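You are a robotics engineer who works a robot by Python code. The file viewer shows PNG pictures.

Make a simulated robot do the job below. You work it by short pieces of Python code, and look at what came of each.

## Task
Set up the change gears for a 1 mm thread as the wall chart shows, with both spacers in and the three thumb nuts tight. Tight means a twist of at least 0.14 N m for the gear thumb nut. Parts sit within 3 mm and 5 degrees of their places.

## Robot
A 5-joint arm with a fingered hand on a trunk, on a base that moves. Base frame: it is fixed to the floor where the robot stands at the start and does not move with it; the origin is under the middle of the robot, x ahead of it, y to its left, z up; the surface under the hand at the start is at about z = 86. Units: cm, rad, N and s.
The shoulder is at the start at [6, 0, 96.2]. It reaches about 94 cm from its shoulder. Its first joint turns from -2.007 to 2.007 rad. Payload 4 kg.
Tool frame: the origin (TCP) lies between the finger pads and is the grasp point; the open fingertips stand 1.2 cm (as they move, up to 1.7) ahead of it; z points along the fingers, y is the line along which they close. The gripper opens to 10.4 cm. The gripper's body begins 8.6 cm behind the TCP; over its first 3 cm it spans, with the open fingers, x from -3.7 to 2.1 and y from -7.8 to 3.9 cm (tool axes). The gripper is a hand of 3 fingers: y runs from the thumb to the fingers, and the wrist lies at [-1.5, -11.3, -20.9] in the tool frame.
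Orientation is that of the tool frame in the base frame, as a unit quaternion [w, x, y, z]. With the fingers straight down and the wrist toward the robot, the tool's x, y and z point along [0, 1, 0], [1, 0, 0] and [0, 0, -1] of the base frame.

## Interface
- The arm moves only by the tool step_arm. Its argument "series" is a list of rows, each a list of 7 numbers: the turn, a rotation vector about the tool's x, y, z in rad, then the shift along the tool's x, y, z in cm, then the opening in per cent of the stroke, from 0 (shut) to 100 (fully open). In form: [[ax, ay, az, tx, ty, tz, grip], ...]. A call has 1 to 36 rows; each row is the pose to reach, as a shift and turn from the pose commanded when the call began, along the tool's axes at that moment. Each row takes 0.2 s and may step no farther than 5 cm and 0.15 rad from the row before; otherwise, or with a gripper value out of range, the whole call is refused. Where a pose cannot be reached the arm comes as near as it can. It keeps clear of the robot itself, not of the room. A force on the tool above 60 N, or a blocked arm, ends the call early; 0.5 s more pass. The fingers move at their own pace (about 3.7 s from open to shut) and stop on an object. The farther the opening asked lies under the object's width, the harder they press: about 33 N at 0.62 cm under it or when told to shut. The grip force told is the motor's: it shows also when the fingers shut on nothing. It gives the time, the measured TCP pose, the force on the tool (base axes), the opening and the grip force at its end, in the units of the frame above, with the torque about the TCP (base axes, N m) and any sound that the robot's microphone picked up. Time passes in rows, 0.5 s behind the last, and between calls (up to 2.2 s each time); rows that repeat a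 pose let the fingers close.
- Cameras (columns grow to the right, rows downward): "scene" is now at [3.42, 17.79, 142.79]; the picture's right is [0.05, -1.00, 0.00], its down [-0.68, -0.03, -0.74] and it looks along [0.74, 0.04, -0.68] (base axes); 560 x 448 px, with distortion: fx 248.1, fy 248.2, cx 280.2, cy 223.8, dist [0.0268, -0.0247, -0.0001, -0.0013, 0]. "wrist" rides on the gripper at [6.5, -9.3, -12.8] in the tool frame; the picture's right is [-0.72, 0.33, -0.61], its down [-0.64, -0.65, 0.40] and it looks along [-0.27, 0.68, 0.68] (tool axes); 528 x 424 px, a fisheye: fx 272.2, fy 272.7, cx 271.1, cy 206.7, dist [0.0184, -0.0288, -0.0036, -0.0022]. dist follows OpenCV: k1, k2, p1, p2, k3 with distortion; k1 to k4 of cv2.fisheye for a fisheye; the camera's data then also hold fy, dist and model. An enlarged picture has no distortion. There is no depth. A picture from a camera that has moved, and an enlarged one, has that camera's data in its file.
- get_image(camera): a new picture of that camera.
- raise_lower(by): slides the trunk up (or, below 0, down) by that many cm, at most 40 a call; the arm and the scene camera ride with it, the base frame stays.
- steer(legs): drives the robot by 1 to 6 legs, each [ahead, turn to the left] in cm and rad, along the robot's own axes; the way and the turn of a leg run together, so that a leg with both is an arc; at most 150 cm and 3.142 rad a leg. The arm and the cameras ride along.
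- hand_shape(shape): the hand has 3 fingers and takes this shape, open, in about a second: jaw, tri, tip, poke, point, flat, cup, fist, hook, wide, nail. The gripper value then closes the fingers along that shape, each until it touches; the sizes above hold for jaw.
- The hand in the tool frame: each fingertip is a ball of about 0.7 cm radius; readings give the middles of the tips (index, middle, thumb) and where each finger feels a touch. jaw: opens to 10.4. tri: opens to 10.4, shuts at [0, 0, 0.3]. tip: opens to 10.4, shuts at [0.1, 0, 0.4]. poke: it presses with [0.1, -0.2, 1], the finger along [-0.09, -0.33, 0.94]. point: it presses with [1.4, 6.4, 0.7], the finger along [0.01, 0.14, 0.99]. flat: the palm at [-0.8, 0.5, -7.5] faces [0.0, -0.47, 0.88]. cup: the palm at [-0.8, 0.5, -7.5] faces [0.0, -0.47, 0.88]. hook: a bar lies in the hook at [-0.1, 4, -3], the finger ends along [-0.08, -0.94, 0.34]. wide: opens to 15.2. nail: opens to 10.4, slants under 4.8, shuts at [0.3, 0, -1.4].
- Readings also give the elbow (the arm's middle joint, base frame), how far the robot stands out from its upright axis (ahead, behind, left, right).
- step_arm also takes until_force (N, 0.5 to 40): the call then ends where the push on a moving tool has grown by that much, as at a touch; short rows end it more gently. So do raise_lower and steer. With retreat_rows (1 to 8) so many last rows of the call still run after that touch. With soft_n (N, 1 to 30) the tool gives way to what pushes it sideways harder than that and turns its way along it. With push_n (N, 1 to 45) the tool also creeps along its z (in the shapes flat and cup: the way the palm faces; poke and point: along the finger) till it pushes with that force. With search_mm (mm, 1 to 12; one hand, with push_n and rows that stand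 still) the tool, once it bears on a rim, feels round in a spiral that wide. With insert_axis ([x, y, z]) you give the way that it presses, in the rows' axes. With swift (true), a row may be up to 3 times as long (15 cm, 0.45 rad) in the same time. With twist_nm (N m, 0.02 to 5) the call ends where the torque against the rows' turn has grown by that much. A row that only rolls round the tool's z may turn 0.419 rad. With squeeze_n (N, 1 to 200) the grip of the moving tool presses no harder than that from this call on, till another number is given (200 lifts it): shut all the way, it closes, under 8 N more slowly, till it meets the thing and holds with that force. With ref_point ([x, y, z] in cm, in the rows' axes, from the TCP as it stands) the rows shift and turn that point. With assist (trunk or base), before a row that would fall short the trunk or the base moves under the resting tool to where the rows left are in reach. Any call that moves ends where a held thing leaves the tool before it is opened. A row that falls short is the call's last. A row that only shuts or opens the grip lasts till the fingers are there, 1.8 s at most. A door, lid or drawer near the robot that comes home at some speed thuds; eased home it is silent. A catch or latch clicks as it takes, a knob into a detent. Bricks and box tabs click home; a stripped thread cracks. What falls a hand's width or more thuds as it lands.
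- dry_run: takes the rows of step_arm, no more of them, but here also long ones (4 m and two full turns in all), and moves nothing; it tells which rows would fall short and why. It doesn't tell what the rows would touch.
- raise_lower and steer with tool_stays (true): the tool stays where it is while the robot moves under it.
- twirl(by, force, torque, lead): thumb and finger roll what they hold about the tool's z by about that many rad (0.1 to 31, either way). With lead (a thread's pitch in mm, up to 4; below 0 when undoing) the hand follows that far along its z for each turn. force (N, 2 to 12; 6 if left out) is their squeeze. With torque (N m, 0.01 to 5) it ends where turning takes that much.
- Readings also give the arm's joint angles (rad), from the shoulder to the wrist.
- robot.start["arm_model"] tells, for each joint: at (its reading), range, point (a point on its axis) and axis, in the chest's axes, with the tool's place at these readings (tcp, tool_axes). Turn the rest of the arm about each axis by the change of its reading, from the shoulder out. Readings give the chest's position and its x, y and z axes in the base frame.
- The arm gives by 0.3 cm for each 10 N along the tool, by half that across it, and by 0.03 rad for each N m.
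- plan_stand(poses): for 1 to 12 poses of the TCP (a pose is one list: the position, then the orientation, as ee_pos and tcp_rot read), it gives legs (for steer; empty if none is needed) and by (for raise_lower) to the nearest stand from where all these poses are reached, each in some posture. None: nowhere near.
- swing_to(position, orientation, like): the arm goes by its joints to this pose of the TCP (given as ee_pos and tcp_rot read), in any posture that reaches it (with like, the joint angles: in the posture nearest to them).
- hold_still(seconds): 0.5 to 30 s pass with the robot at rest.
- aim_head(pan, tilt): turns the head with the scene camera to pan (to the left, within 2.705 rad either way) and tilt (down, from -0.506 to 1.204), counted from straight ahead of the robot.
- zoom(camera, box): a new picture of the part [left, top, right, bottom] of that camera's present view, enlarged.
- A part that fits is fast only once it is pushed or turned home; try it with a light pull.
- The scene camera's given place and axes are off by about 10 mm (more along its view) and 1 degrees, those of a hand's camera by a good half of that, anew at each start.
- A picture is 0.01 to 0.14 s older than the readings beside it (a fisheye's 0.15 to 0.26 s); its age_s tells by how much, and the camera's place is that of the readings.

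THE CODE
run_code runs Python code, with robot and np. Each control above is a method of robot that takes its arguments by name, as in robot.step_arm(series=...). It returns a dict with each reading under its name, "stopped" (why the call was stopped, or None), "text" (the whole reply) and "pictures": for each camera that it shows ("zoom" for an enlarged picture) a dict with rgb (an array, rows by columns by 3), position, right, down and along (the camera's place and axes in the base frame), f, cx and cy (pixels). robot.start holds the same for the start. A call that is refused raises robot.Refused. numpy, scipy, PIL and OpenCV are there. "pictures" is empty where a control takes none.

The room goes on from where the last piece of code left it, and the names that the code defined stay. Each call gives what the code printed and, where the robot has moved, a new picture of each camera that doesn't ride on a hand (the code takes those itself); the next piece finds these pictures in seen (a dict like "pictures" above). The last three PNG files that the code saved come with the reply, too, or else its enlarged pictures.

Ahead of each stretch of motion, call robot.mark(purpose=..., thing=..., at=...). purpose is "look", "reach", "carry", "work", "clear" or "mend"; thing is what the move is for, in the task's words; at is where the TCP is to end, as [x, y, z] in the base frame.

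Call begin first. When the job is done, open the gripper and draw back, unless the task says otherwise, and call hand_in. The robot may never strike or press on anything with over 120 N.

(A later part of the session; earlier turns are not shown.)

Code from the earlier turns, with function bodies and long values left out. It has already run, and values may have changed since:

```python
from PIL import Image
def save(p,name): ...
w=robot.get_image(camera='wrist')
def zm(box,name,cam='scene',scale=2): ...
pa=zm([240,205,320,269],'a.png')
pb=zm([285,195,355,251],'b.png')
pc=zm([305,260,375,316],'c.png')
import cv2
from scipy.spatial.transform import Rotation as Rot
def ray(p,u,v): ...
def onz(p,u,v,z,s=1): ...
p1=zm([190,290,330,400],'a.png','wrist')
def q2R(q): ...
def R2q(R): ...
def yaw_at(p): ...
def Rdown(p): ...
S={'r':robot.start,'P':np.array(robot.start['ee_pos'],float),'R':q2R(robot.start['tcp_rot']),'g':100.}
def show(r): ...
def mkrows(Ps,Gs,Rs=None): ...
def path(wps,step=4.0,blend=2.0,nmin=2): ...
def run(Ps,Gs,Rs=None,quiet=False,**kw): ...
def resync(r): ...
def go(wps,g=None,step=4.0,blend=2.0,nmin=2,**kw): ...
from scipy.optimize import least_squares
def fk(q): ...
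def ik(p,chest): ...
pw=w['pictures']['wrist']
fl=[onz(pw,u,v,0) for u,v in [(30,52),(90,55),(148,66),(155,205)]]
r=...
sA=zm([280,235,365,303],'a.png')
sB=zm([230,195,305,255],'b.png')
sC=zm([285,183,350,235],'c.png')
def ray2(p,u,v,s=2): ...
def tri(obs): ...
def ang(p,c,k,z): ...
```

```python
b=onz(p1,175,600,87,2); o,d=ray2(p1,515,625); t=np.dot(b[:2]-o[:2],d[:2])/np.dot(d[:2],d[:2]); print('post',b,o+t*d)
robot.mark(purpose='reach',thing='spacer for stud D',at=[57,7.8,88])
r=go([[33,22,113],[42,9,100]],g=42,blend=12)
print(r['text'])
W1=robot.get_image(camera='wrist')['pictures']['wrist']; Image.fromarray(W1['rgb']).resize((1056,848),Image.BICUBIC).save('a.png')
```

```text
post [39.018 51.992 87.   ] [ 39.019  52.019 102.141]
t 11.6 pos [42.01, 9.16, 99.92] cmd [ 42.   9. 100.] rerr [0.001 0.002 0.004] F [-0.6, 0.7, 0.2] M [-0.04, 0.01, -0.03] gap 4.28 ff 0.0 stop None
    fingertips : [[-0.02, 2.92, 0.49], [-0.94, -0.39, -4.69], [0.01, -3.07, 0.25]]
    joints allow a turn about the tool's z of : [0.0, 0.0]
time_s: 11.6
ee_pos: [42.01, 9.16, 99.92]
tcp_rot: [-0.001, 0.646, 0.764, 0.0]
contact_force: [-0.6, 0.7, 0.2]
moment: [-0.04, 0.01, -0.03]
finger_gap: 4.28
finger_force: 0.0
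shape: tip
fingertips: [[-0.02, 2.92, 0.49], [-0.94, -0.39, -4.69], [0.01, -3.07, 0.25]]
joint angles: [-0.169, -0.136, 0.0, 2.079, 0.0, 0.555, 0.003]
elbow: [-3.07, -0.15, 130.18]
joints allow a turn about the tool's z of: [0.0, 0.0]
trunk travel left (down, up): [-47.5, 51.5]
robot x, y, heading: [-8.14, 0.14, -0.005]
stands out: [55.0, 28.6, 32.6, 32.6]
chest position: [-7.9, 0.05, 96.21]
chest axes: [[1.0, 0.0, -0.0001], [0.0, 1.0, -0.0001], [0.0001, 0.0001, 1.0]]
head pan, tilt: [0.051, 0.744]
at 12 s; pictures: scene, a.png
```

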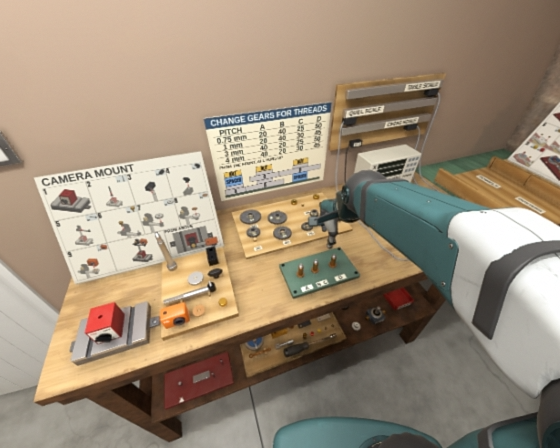

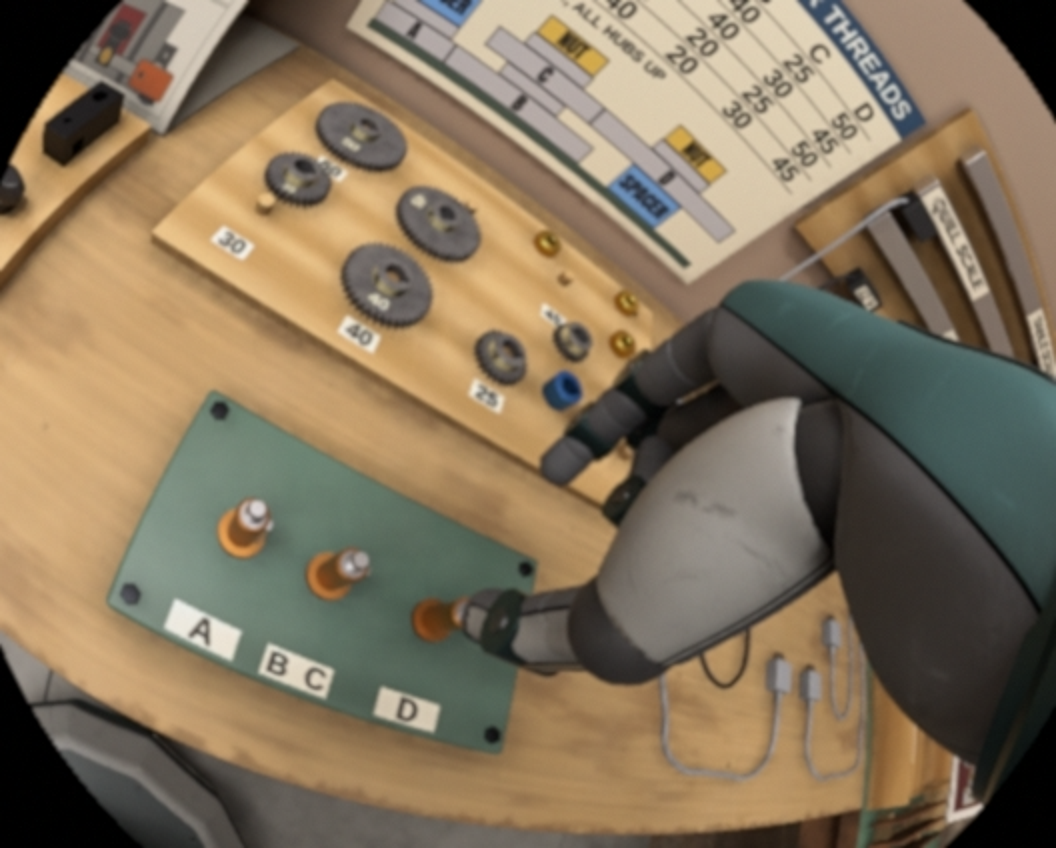

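```python
def proj(p,X):
    X=np.atleast_2d(np.array(X,float)); d=X-np.array(p['position'])
    c=np.stack([d@np.array(p['right']),d@np.array(p['down']),d@np.array(p['along'])],1)
    fy=p.get('fy',p['f']); K=np.array([[p['f'],0,p['cx']],[0,fy,p['cy']],[0,0,1.]])
    if 'dist' in p and p.get('model')=='fisheye':
        return cv2.fisheye.projectPoints(c[:,None,:],np.zeros(3),np.zeros(3),K,np.array(p['dist'],float))[0][:,0]
    if 'dist' in p: return cv2.projectPoints(c,np.zeros(3),np.zeros(3),K,np.array(p['dist'],float))[0][:,0]
    return np.stack([p['f']*c[:,0]/c[:,2]+p['cx'],fy*c[:,1]/c[:,2]+p['cy']],1)
V={}
def look(key,cam,X,size=88,name=None,scale=2):
    full=robot.get_image(camera=cam)['pictures'][cam]
    u,v=proj(full,X)[0]; H,Wd=full['rgb'].shape[:2]
    hw=size/2; hh=hw if cam=='wrist' else hw*.8
    u=min(max(u,hw),Wd-hw); v=min(max(v,hh),H-hh)
    p=robot.zoom(camera=cam,box=[int(round(u-hw)),int(round(v-hh)),int(round(u+hw)),int(round(v+hh))])['pictures']['zoom']
    p=dict(p); p['cam']=cam; p['full']={k:v for k,v in full.items() if k!='rgb'}; p['r']={k:v for k,v in S['r'].items() if k not in('pictures','text')}
    V[key]=p
    if name:
        im=Image.fromarray(p['rgb']); im.resize((im.width*scale,im.height*scale),Image.BICUBIC).save(name)
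    return p
look('w1a','wrist',[37,13,89],100,'a.png'); look('w1b','wrist',[39,3,87],120,'b.png'); look('w1c','wrist',[59,10,88],110,'c.png'); look('w1d','wrist',[54,24,88],130)
look('w1e','wrist',[36,18,87],130)
look('s2a','scene',[40,10,91],93); look('s2b','scene',[54,24,88],80); look('s2c','scene',[42,9,101],60)
print({k:v for k,v in V['w1a'].items() if k not in('rgb','r')}); print(V['s2a']['full'])
```

```text
{'position': array([ 31.92,  13.95, 113.02]), 'right': array([ 0.443, -0.656,  0.611]), 'down': array([-0.537, -0.74 , -0.405]), 'along': array([ 0.718, -0.149, -0.68 ]), 'f': 860.1, 'cx': 825.2, 'cy': -110.3, 'age_s': 0.166, 'cam': 'wrist', 'full': {'position': array([ 31.92,  13.95, 113.02]), 'right': array([ 0.443, -0.656,  0.611]), 'down': array([-0.537, -0.74 , -0.405]), 'along': array([ 0.718, -0.149, -0.68 ]), 'f': 272.2, 'cx': 271.1, 'cy': 206.7, 'fy': 272.7, 'dist': array([ 0.018, -0.029, -0.004, -0.002]), 'model': 'fisheye', 'age_s': 0.166}}
{'position': array([ -4.5 ,  17.78, 142.79]), 'right': array([ 0.051, -0.999,  0.   ]), 'down': array([-0.676, -0.034, -0.736]), 'along': array([ 0.735,  0.037, -0.677]), 'f': 248.1, 'cx': 280.2, 'cy': 223.8, 'fy': 248.2, 'dist': array([ 0.027, -0.025, -0.   , -0.001,  0.   ]), 'model': 'radial', 'age_s': 0.021}
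at 12 s; pictures: a.png, b.png, c.png
```

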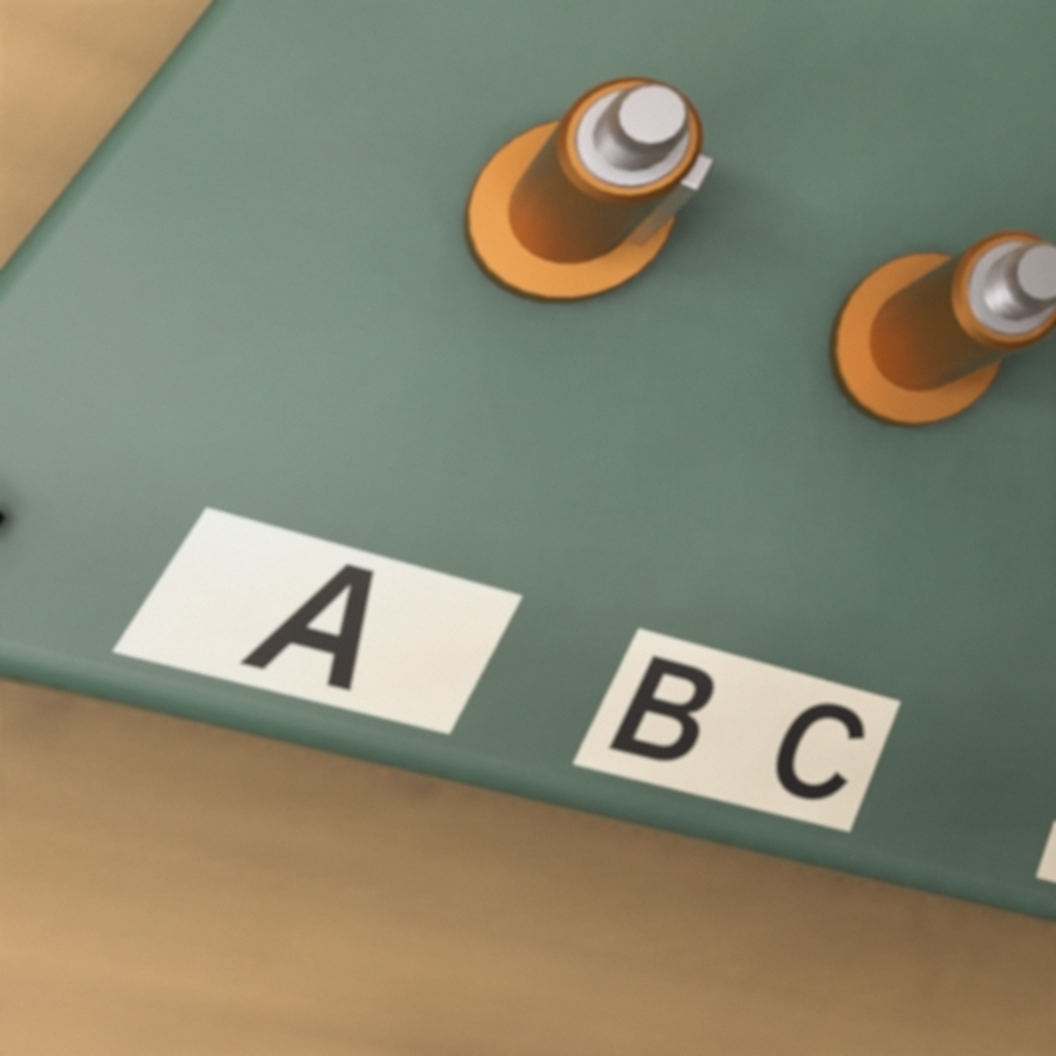

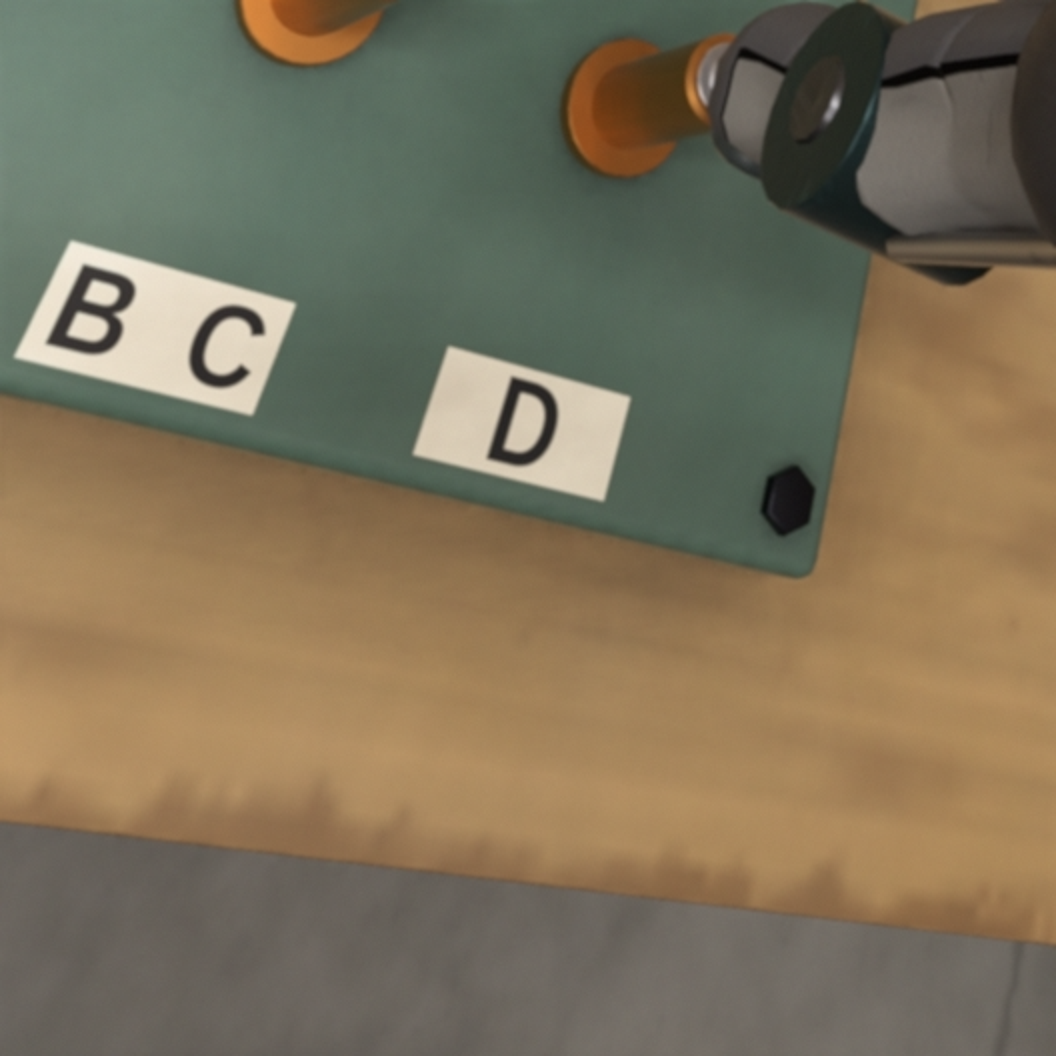

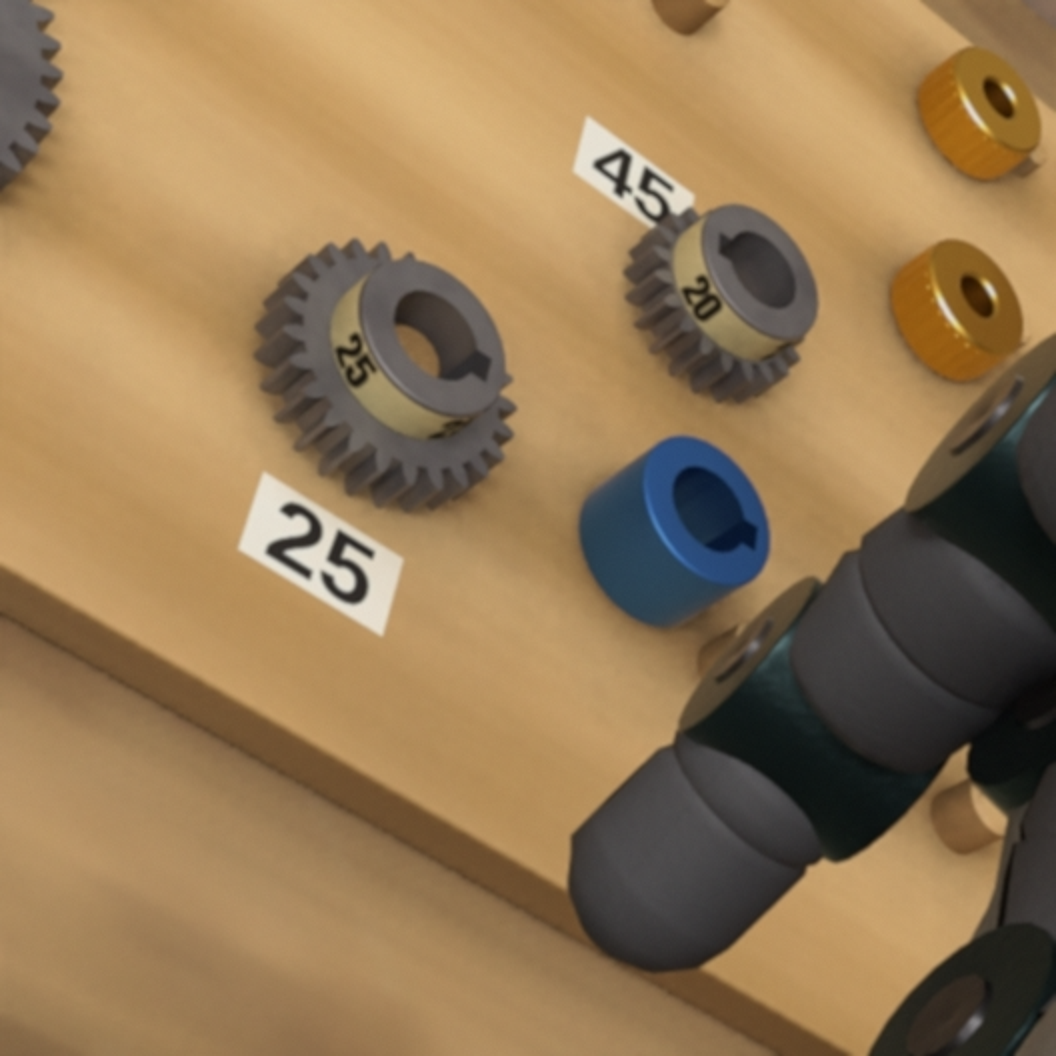

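```python
def sv(key,name,scale=2):
    im=Image.fromarray(V[key]['rgb']); im.resize((im.width*scale,im.height*scale),Image.BICUBIC).save(name)
sv('w1d','a.png'); sv('s2a','b.png'); sv('s2b','c.png')
```

```text
at 12 s; pictures: a.png, b.png, c.png
```

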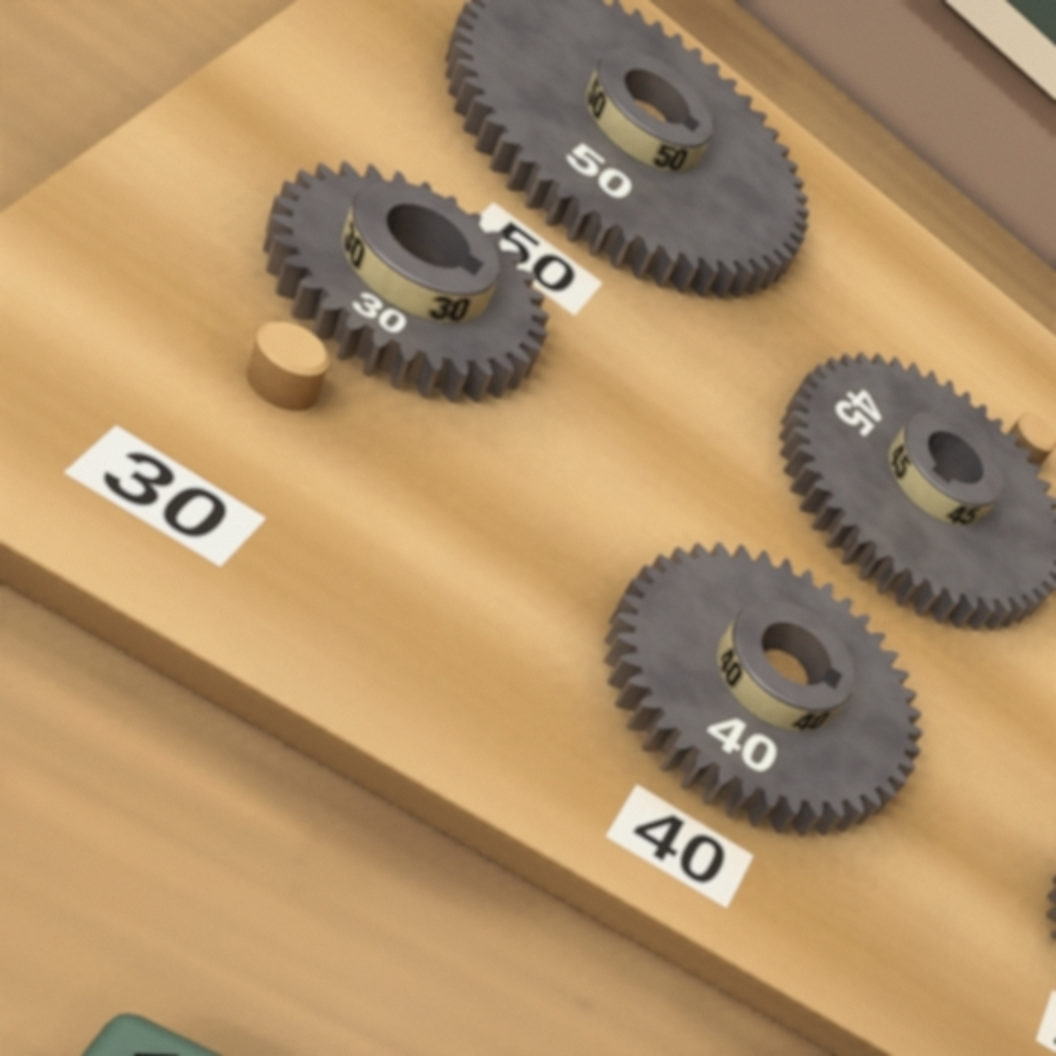

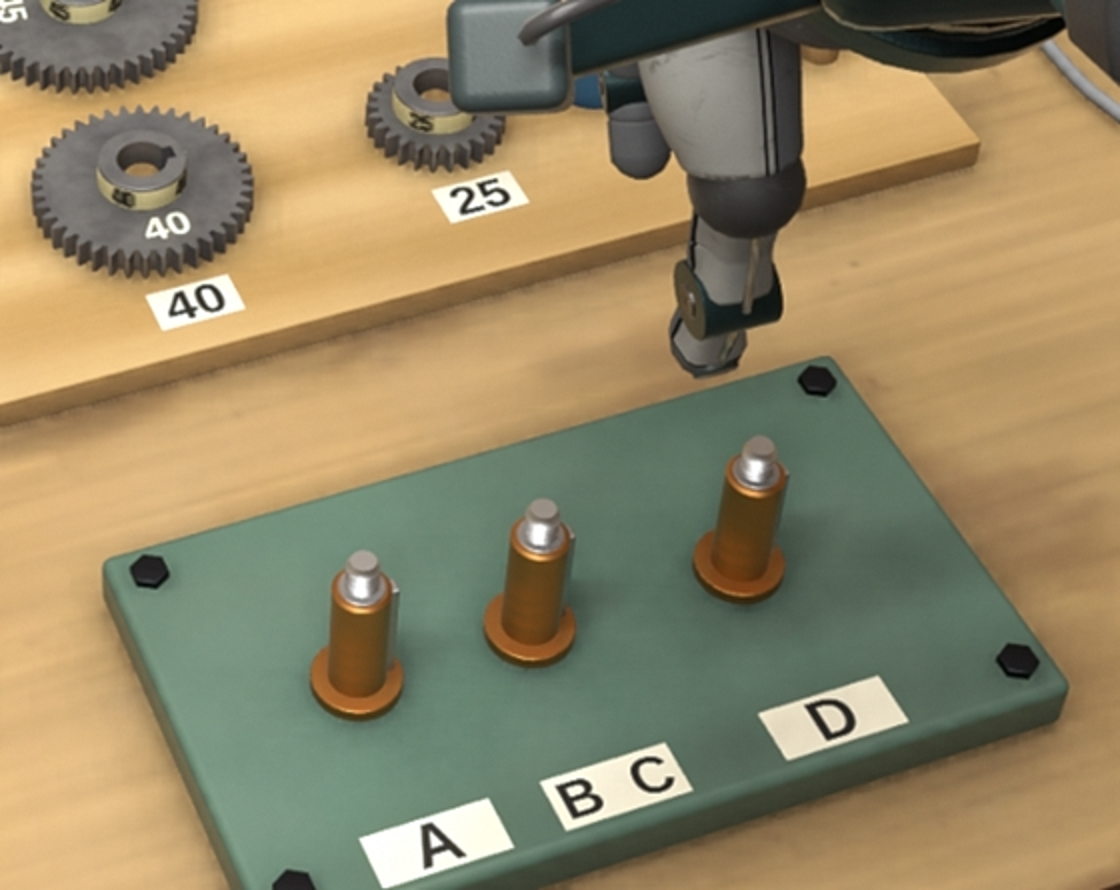

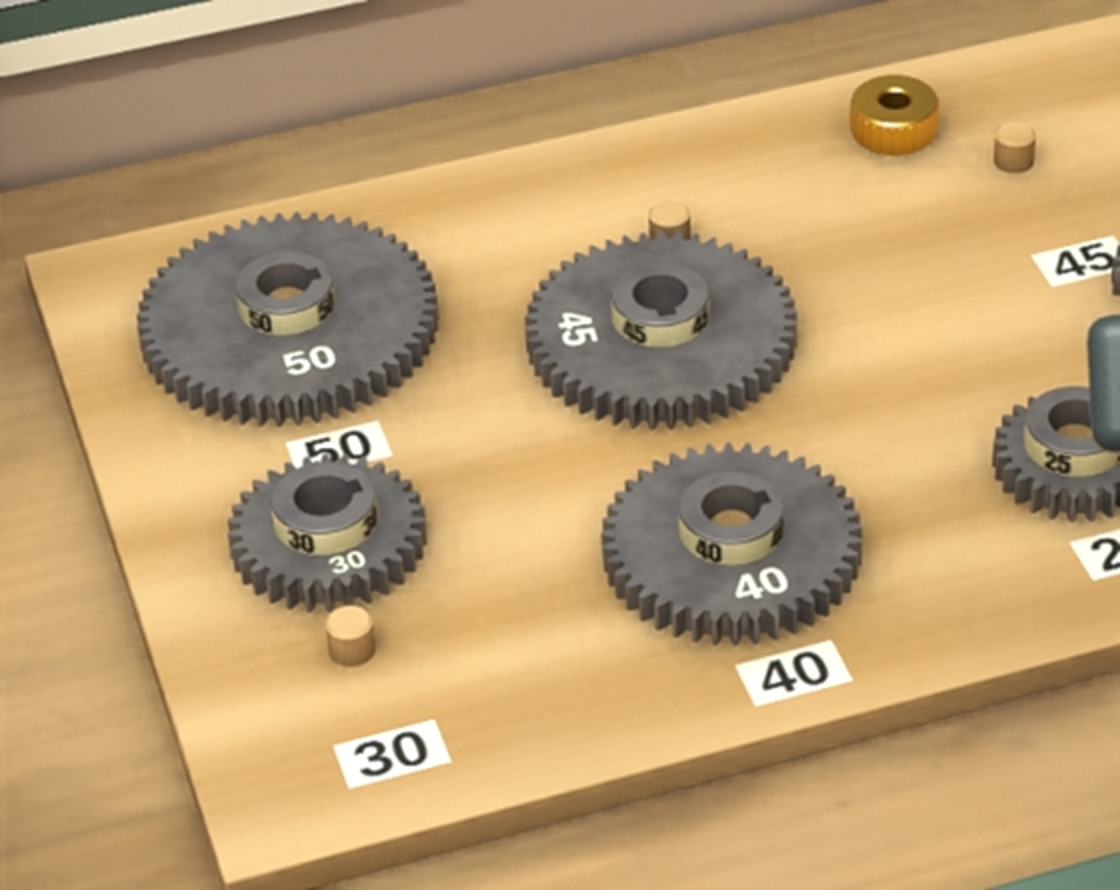

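```python
V['sA']=dict(sA,cam='scene'); V['sB']=dict(sB,cam='scene'); V['sC']=dict(sC,cam='scene')
OBS=[]  # (view, point, u, v) in 2x pixels
def add(view,**kw):
    for k,(u,v) in kw.items(): OBS.append((view,k,u,v))
add('w1a',pA1=(207,507),pA2=(523,596),pA3=(451,734),pA4=(112,651),pB1=(639,628),pB2=(901,701),pB3=(851,832),pB4=(572,764),tA=(652,113),cA=(572,208))
add('w1b',pB1=(71,240),pB2=(297,303),pB3=(253,416),pB4=(14,357),pD1=(448,346),pD2=(631,397),pD3=(605,501),pD4=(412,454),bFR=(793,498))
add('w1c',l251=(263,471),l252=(404,558),l253=(383,636),l254=(237,548),l451=(587,115),l454=(573,171),h25=(435,335),h20=(761,270),hs1=(707,509),nn2=(998,97),nn3=(978,296))
add('w1d',l301=(116,425),l302=(266,518),l303=(221,566),l304=(64,471),l401=(637,784),l402=(754,856),l403=(728,907),l404=(606,835),l502=(603,283),l503=(578,314),h30=(428,235),h40=(796,654),h45=(955,457),h50=(657,96))
add('s2a',pA1=(359,838),pA2=(490,798),pA3=(514,846),pA4=(381,888),pB1=(540,782),pB2=(666,743),pB3=(693,790),pB4=(565,830),pD1=(758,713),pD2=(879,676),pD3=(909,720),pD4=(787,759),tA=(362,563),tB=(542,511),tD=(759,448),cA=(356,677),bFR=(1019,659),bBR=(818,379),l251=(431,188),l252=(510,170),l253=(529,203),l254=(449,223),l401=(146,295),l402=(229,274),l403=(245,309),l404=(160,331),h40=(141,157))
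add('s2b',l301=(333,744),l302=(436,719),l303=(451,763),l304=(348,788),l401=(736,665),l402=(833,641),l403=(853,682),l404=(754,707),l502=(380,421),l503=(392,455),h30=(323,494),h40=(730,505),h45=(660,292),h50=(284,281),l451=(1031,254),l454=(1050,285),nn1=(894,97))
add('sC',h20=(508,483),hs1=(612,639),hs2=(805,583),nn1=(159,311),nn2=(538,216),nn3=(645,352),h25=(384,704),l451=(327,500),l454=(354,542),l251=(375,859),l252=(489,828))
TIP=[('w1c',0,660,880,.06),('w1b',2,802,93,.1),('s2a',0,640,149,.08),('s2a',2,708,338,.12)]
def station(k): return k[:-1] if V[k]['cam']=='wrist' else 's'
CAL={'wrist':np.zeros(6),'scene':np.zeros(6),'st':{}}
def corr(k,cal=None):
    cal=CAL if cal is None else cal
    p=V[k]; e=cal[p['cam']]
    if 'R0' not in p:
        U,_,Wt=np.linalg.svd(np.stack([p['right'],p['down'],p['along']],1)); p['R0']=U@Wt
    R=p['R0']; pos=p['position']+R@e[:3]; R2=R@Rot.from_rotvec(e[3:]).as_matrix()
    s=cal['st'].get(station(k))
    if s is not None: pos=pos+s[:3]; R2=Rot.from_rotvec(s[3:]).as_matrix()@R2
    return {'position':pos,'right':R2[:,0],'down':R2[:,1],'along':R2[:,2],'f':p['f'],'cx':p['cx'],'cy':p['cy'],'rgb':p['rgb']}
def BA(sp=.03,sr=.001,verbose=True):
    global PT,CAL
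    names=sorted({o[1] for o in OBS}); groups=sorted({n[0] for n in names}); sts=sorted({station(o[0]) for o in OBS+TIP}-{'s'})
    views=sorted({o[0] for o in OBS+TIP}); z0={'p':87,'t':91.5,'c':87.3,'b':87.3,'l':87,'h':88.6,'n':88}
    x0=[np.zeros(12+6*len(sts)),[z0.get(g,88) for g in groups]]
    for n in names:
        o=[o for o in OBS if o[1]==n][0]; x0.append(onz(V[o[0]],o[2],o[3],z0.get(n[0],88),2)[:2])
    x0=np.concatenate(x0); a=12+6*len(sts); b=a+len(groups)
    def unpack(x):
        cal={'wrist':x[:6],'scene':x[6:12],'st':{s:x[12+6*i:18+6*i] for i,s in enumerate(sts)}}
        return cal,{n:np.r_[x[b+2*i:b+2*i+2],x[a+groups.index(n[0])]] for i,n in enumerate(names)}
    def f(x,det=False):
        cal,P=unpack(x); C={k:corr(k,cal) for k in views}; res=[]; D=[]
        for k in views:
            oo=[o for o in OBS if o[0]==k]
            if not oo: continue
            e=(proj(C[k],[P[o[1]] for o in oo])+.5)*2-.5-np.array([o[2:] for o in oo]); res.append(e.ravel()/1.5)
            D+= [(k,o[1],ee) for o,ee in zip(oo,e)]
        T=[]
        for k,i,u,v,sg in TIP:
            r=V[k]['r']; X=np.array(r['ee_pos'])+q2R(r['tcp_rot'])@np.array(r['fingertips'][i]); o,d=ray2(C[k],u,v)
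            e=(X-o)-d*np.dot(X-o,d); res.append(e/sg); T.append((k,i,e))
        res+= [x[:3]/.4,x[3:6]/.008,x[6:9]/1.,x[9:12]/.015]+[np.r_[s[:3]/sp,s[3:]/sr] for s in cal['st'].values()]
        return (D,T) if det else np.concatenate(res)
    s=least_squares(f,x0,x_scale='jac',loss='soft_l1',f_scale=2.); CAL,PT=unpack(s.x); D,T=f(s.x,True)
    sd=np.sqrt(np.diag(np.linalg.inv(s.jac.T@s.jac)))
    if verbose:
        print('rms',np.sqrt(np.mean([d[2]**2 for d in D])),'bad',[(d[0],d[1],d[2].round(0).tolist()) for d in D if np.abs(d[2]).max()>4]); print('tips',T)
        print('wrist',CAL['wrist'],sd[:6]); print('scene',CAL['scene'],sd[6:12]); print(CAL['st']); print(dict(zip(groups,s.x[a:b].round(2))),sd[a:b])
        for n in names:
            if n[0] in 'thnc': print(n,PT[n])
BA()
look('w1f','wrist',PT['tB']-[0,0,1],70,'a.png')
```

```text
rms 0.6639741351690365 bad []
tips [('w1c', 0, array([ 0.  ,  0.03, -0.01])), ('w1b', 2, array([ 0.057, -0.006,  0.032])), ('s2a', 0, array([-0.022, -0.012, -0.021])), ('s2a', 2, array([ 0.001, -0.059,  0.014]))]
wrist [-0.385 -0.105  0.669 -0.003  0.003 -0.012] [0.086 0.114 0.266 0.005 0.004 0.006]
scene [-0.114 -1.555 -0.398  0.019 -0.013  0.007] [0.372 0.326 0.822 0.005 0.005 0.006]
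{'w1': array([ 0.002,  0.001, -0.003, -0.   ,  0.   ,  0.   ])}
{'b': np.float64(88.32), 'c': np.float64(88.48), 'h': np.float64(89.09), 'l': np.float64(87.54), 'n': np.float64(88.7), 'p': np.float64(88.21), 't': np.float64(92.49)} [0.419 0.417 0.426 0.437 0.474 0.411 0.363]
cA [38.53  15.531 88.477]
h20 [65.598 10.436 89.091]
h25 [58.621 13.171 89.091]
h30 [55.199 30.929 89.091]
h40 [55.246 21.328 89.091]
h45 [62.983 23.491 89.091]
h50 [63.069 33.001 89.091]
hs1 [60.707  8.628 89.091]
hs2 [62.62   4.654 89.091]
nn1 [71.898 17.724 88.703]
nn2 [75.748  9.262 88.703]
nn3 [70.747  7.209 88.703]
tA [38.612 15.555 92.495]
tB [40.291 11.48  92.495]
tD [42.398  6.393 92.495]
at 12 s; pictures: a.png
```

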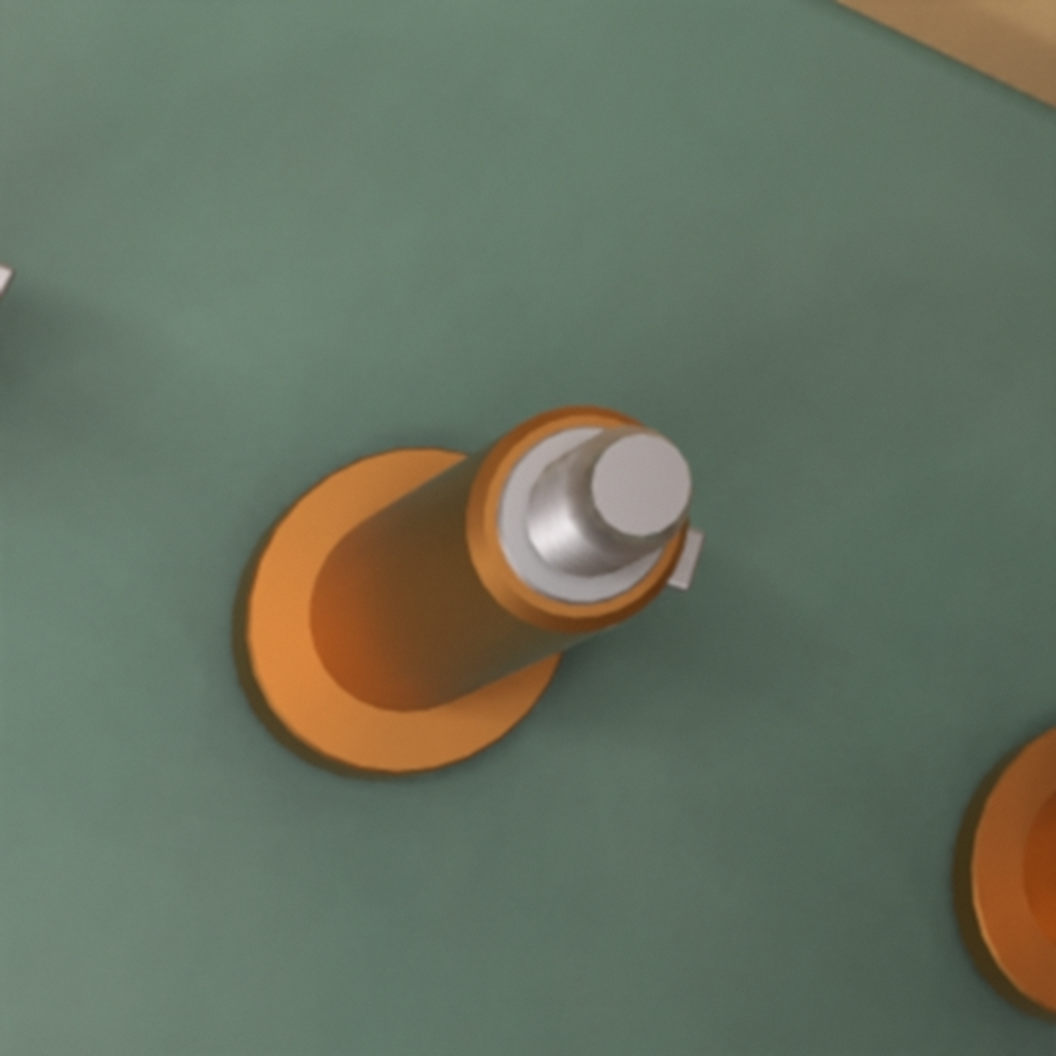

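```python
add('w1f',tB=(641,484),cB=(406,610)); add('s2a',cB=(530,624))
robot.mark(purpose='reach',thing='spacer for stud D',at=[60.7,8.6,89])
r=go([[60.7,8.63,97],[60.7,8.63,93]],g=33,blend=8)
look('w2a','wrist',[61,9,89],110,'a.png'); look('w2b','wrist',[69,11,88],130,'b.png'); look('w2c','wrist',[57,17,88],150,'c.png'); look('w2d','wrist',[60,26,88],150); look('s3a','scene',[60,9,91],70)
```

```text
t 13.9 pos [60.64, 8.61, 93.19] cmd [60.7   8.63 93.  ] rerr [-0.001 -0.001 -0.001] F [0.0, 0.3, 0.0] M [-0.01, -0.01, 0.0] gap 3.26 ff 0.1 stop None
    fingertips : [[0.03, 2.43, 0.4], [-0.94, -0.39, -4.69], [-0.03, -2.52, 0.27]]
    joints allow a turn about the tool's z of : [0.0, 0.0]
at 14 s; pictures: scene, a.png, b.png, c.png
```

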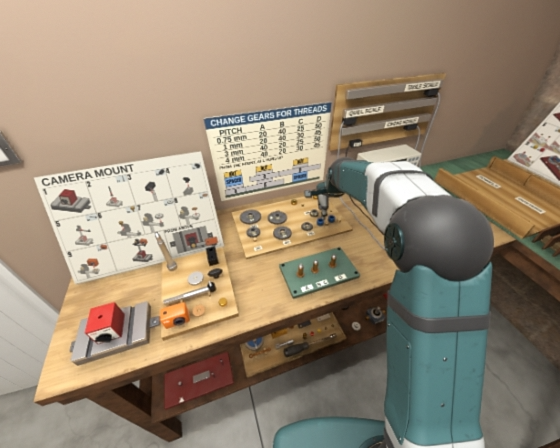

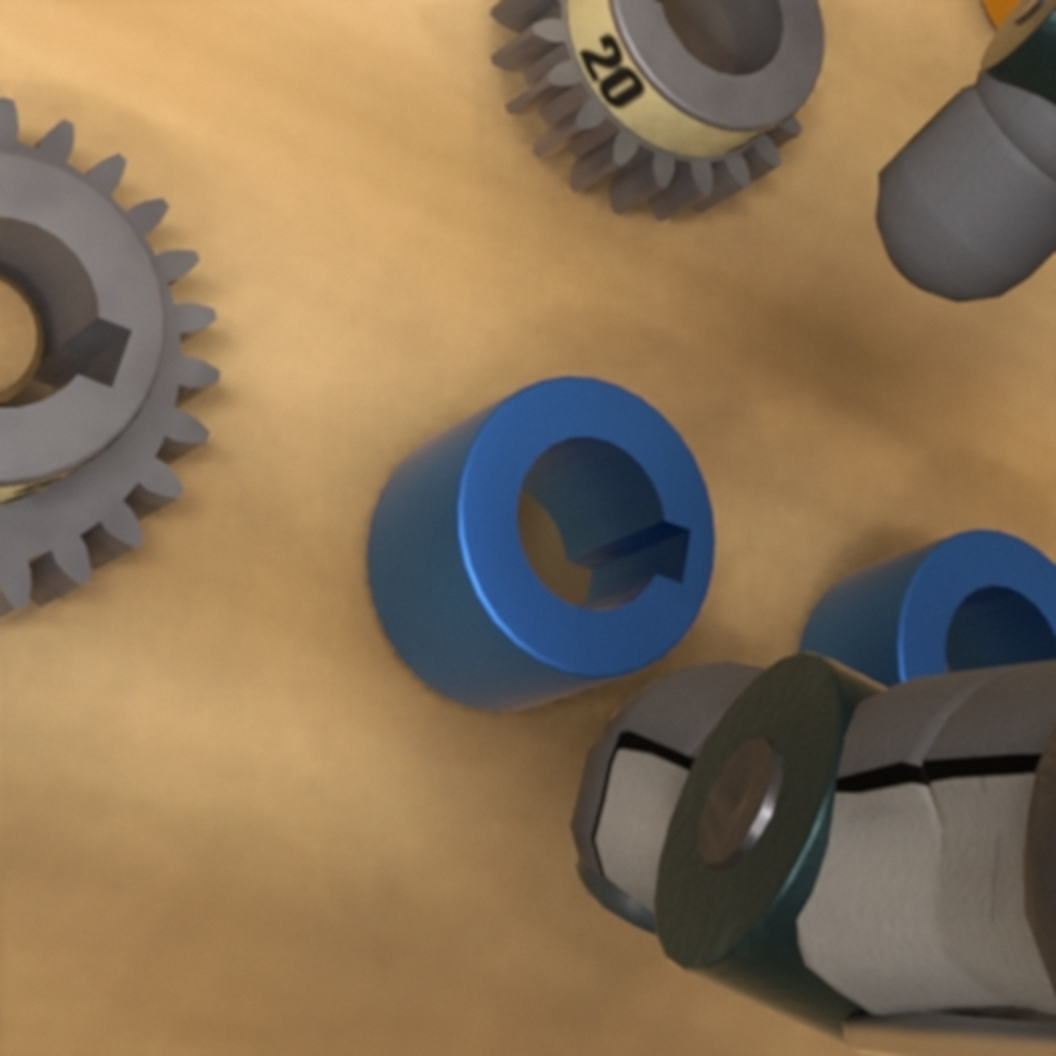

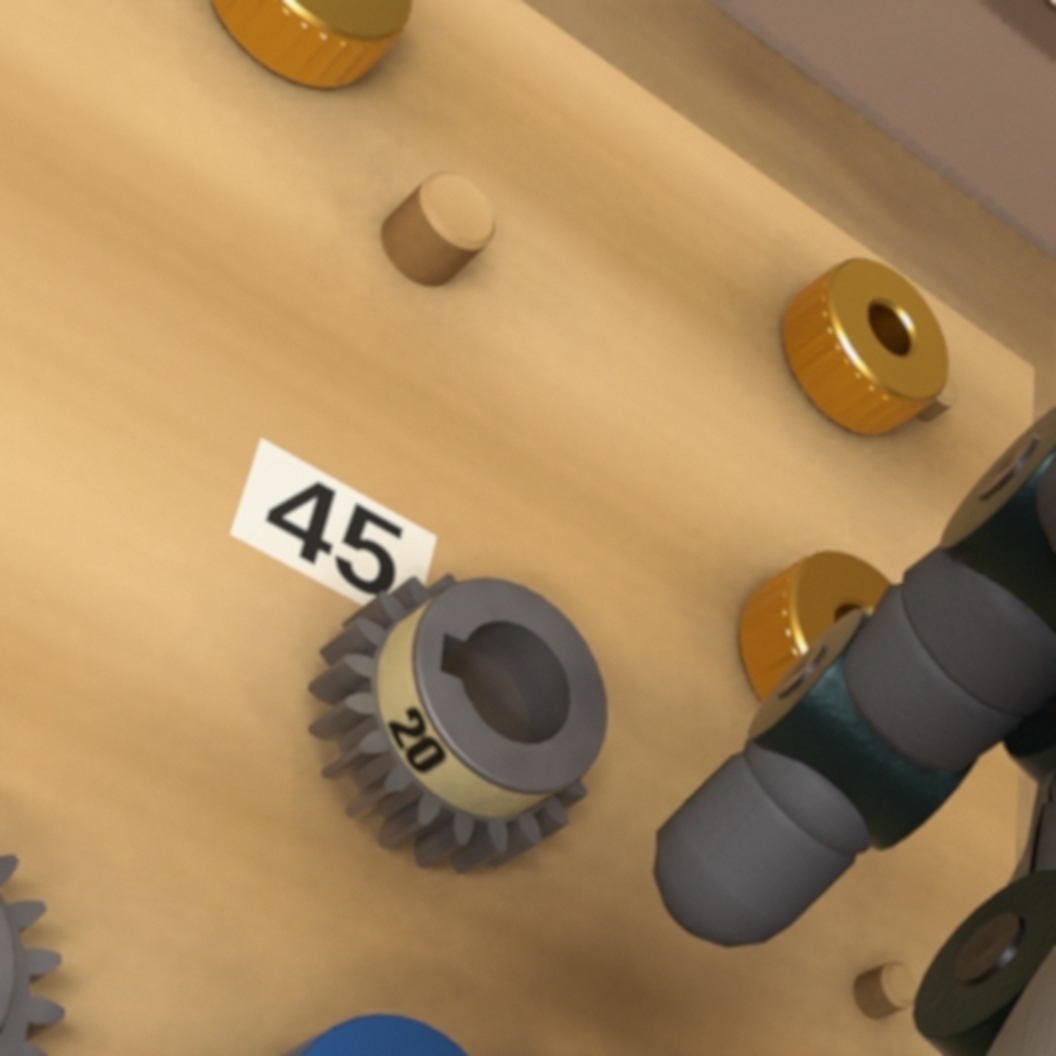

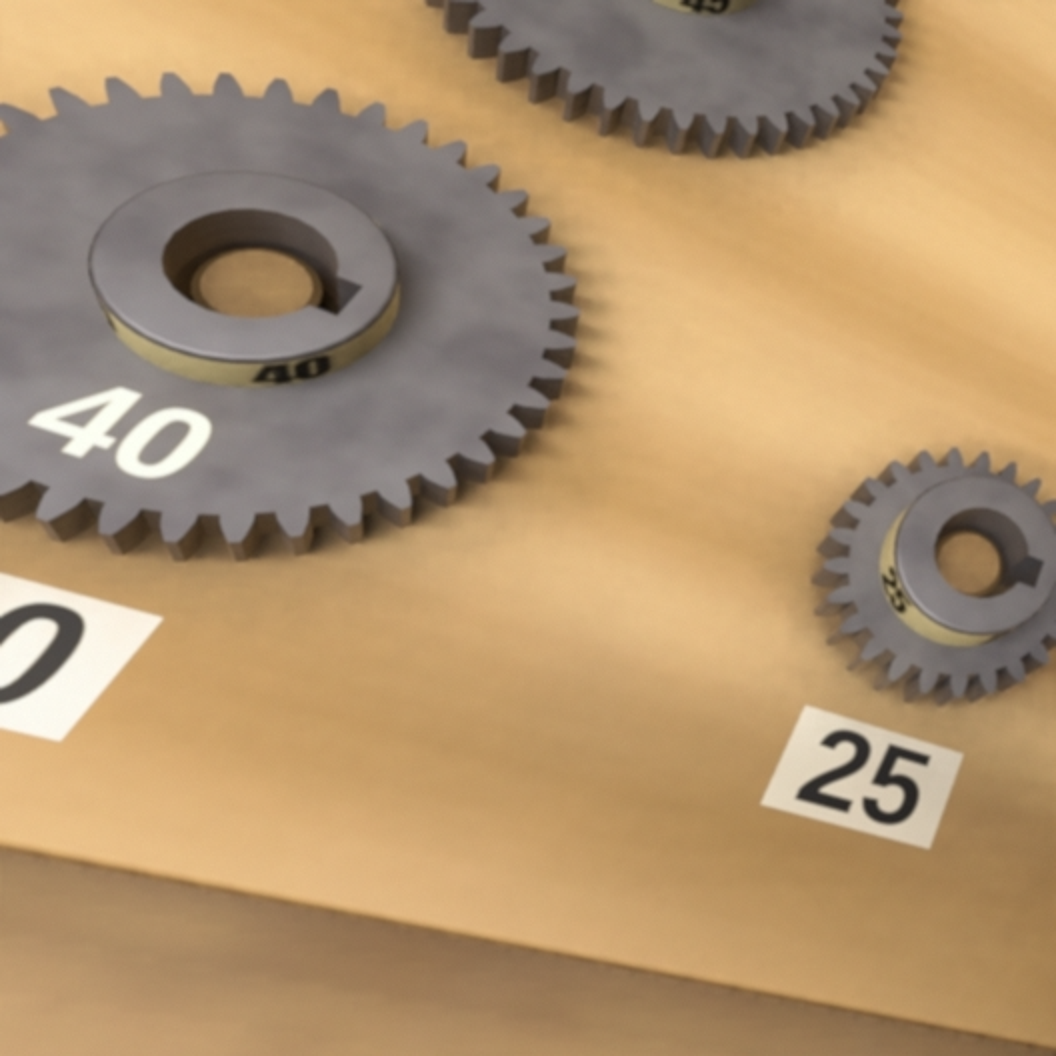

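```python
sv('w2d','a.png'); sv('s3a','b.png')
```

```text
at 14 s; pictures: a.png, b.png
```

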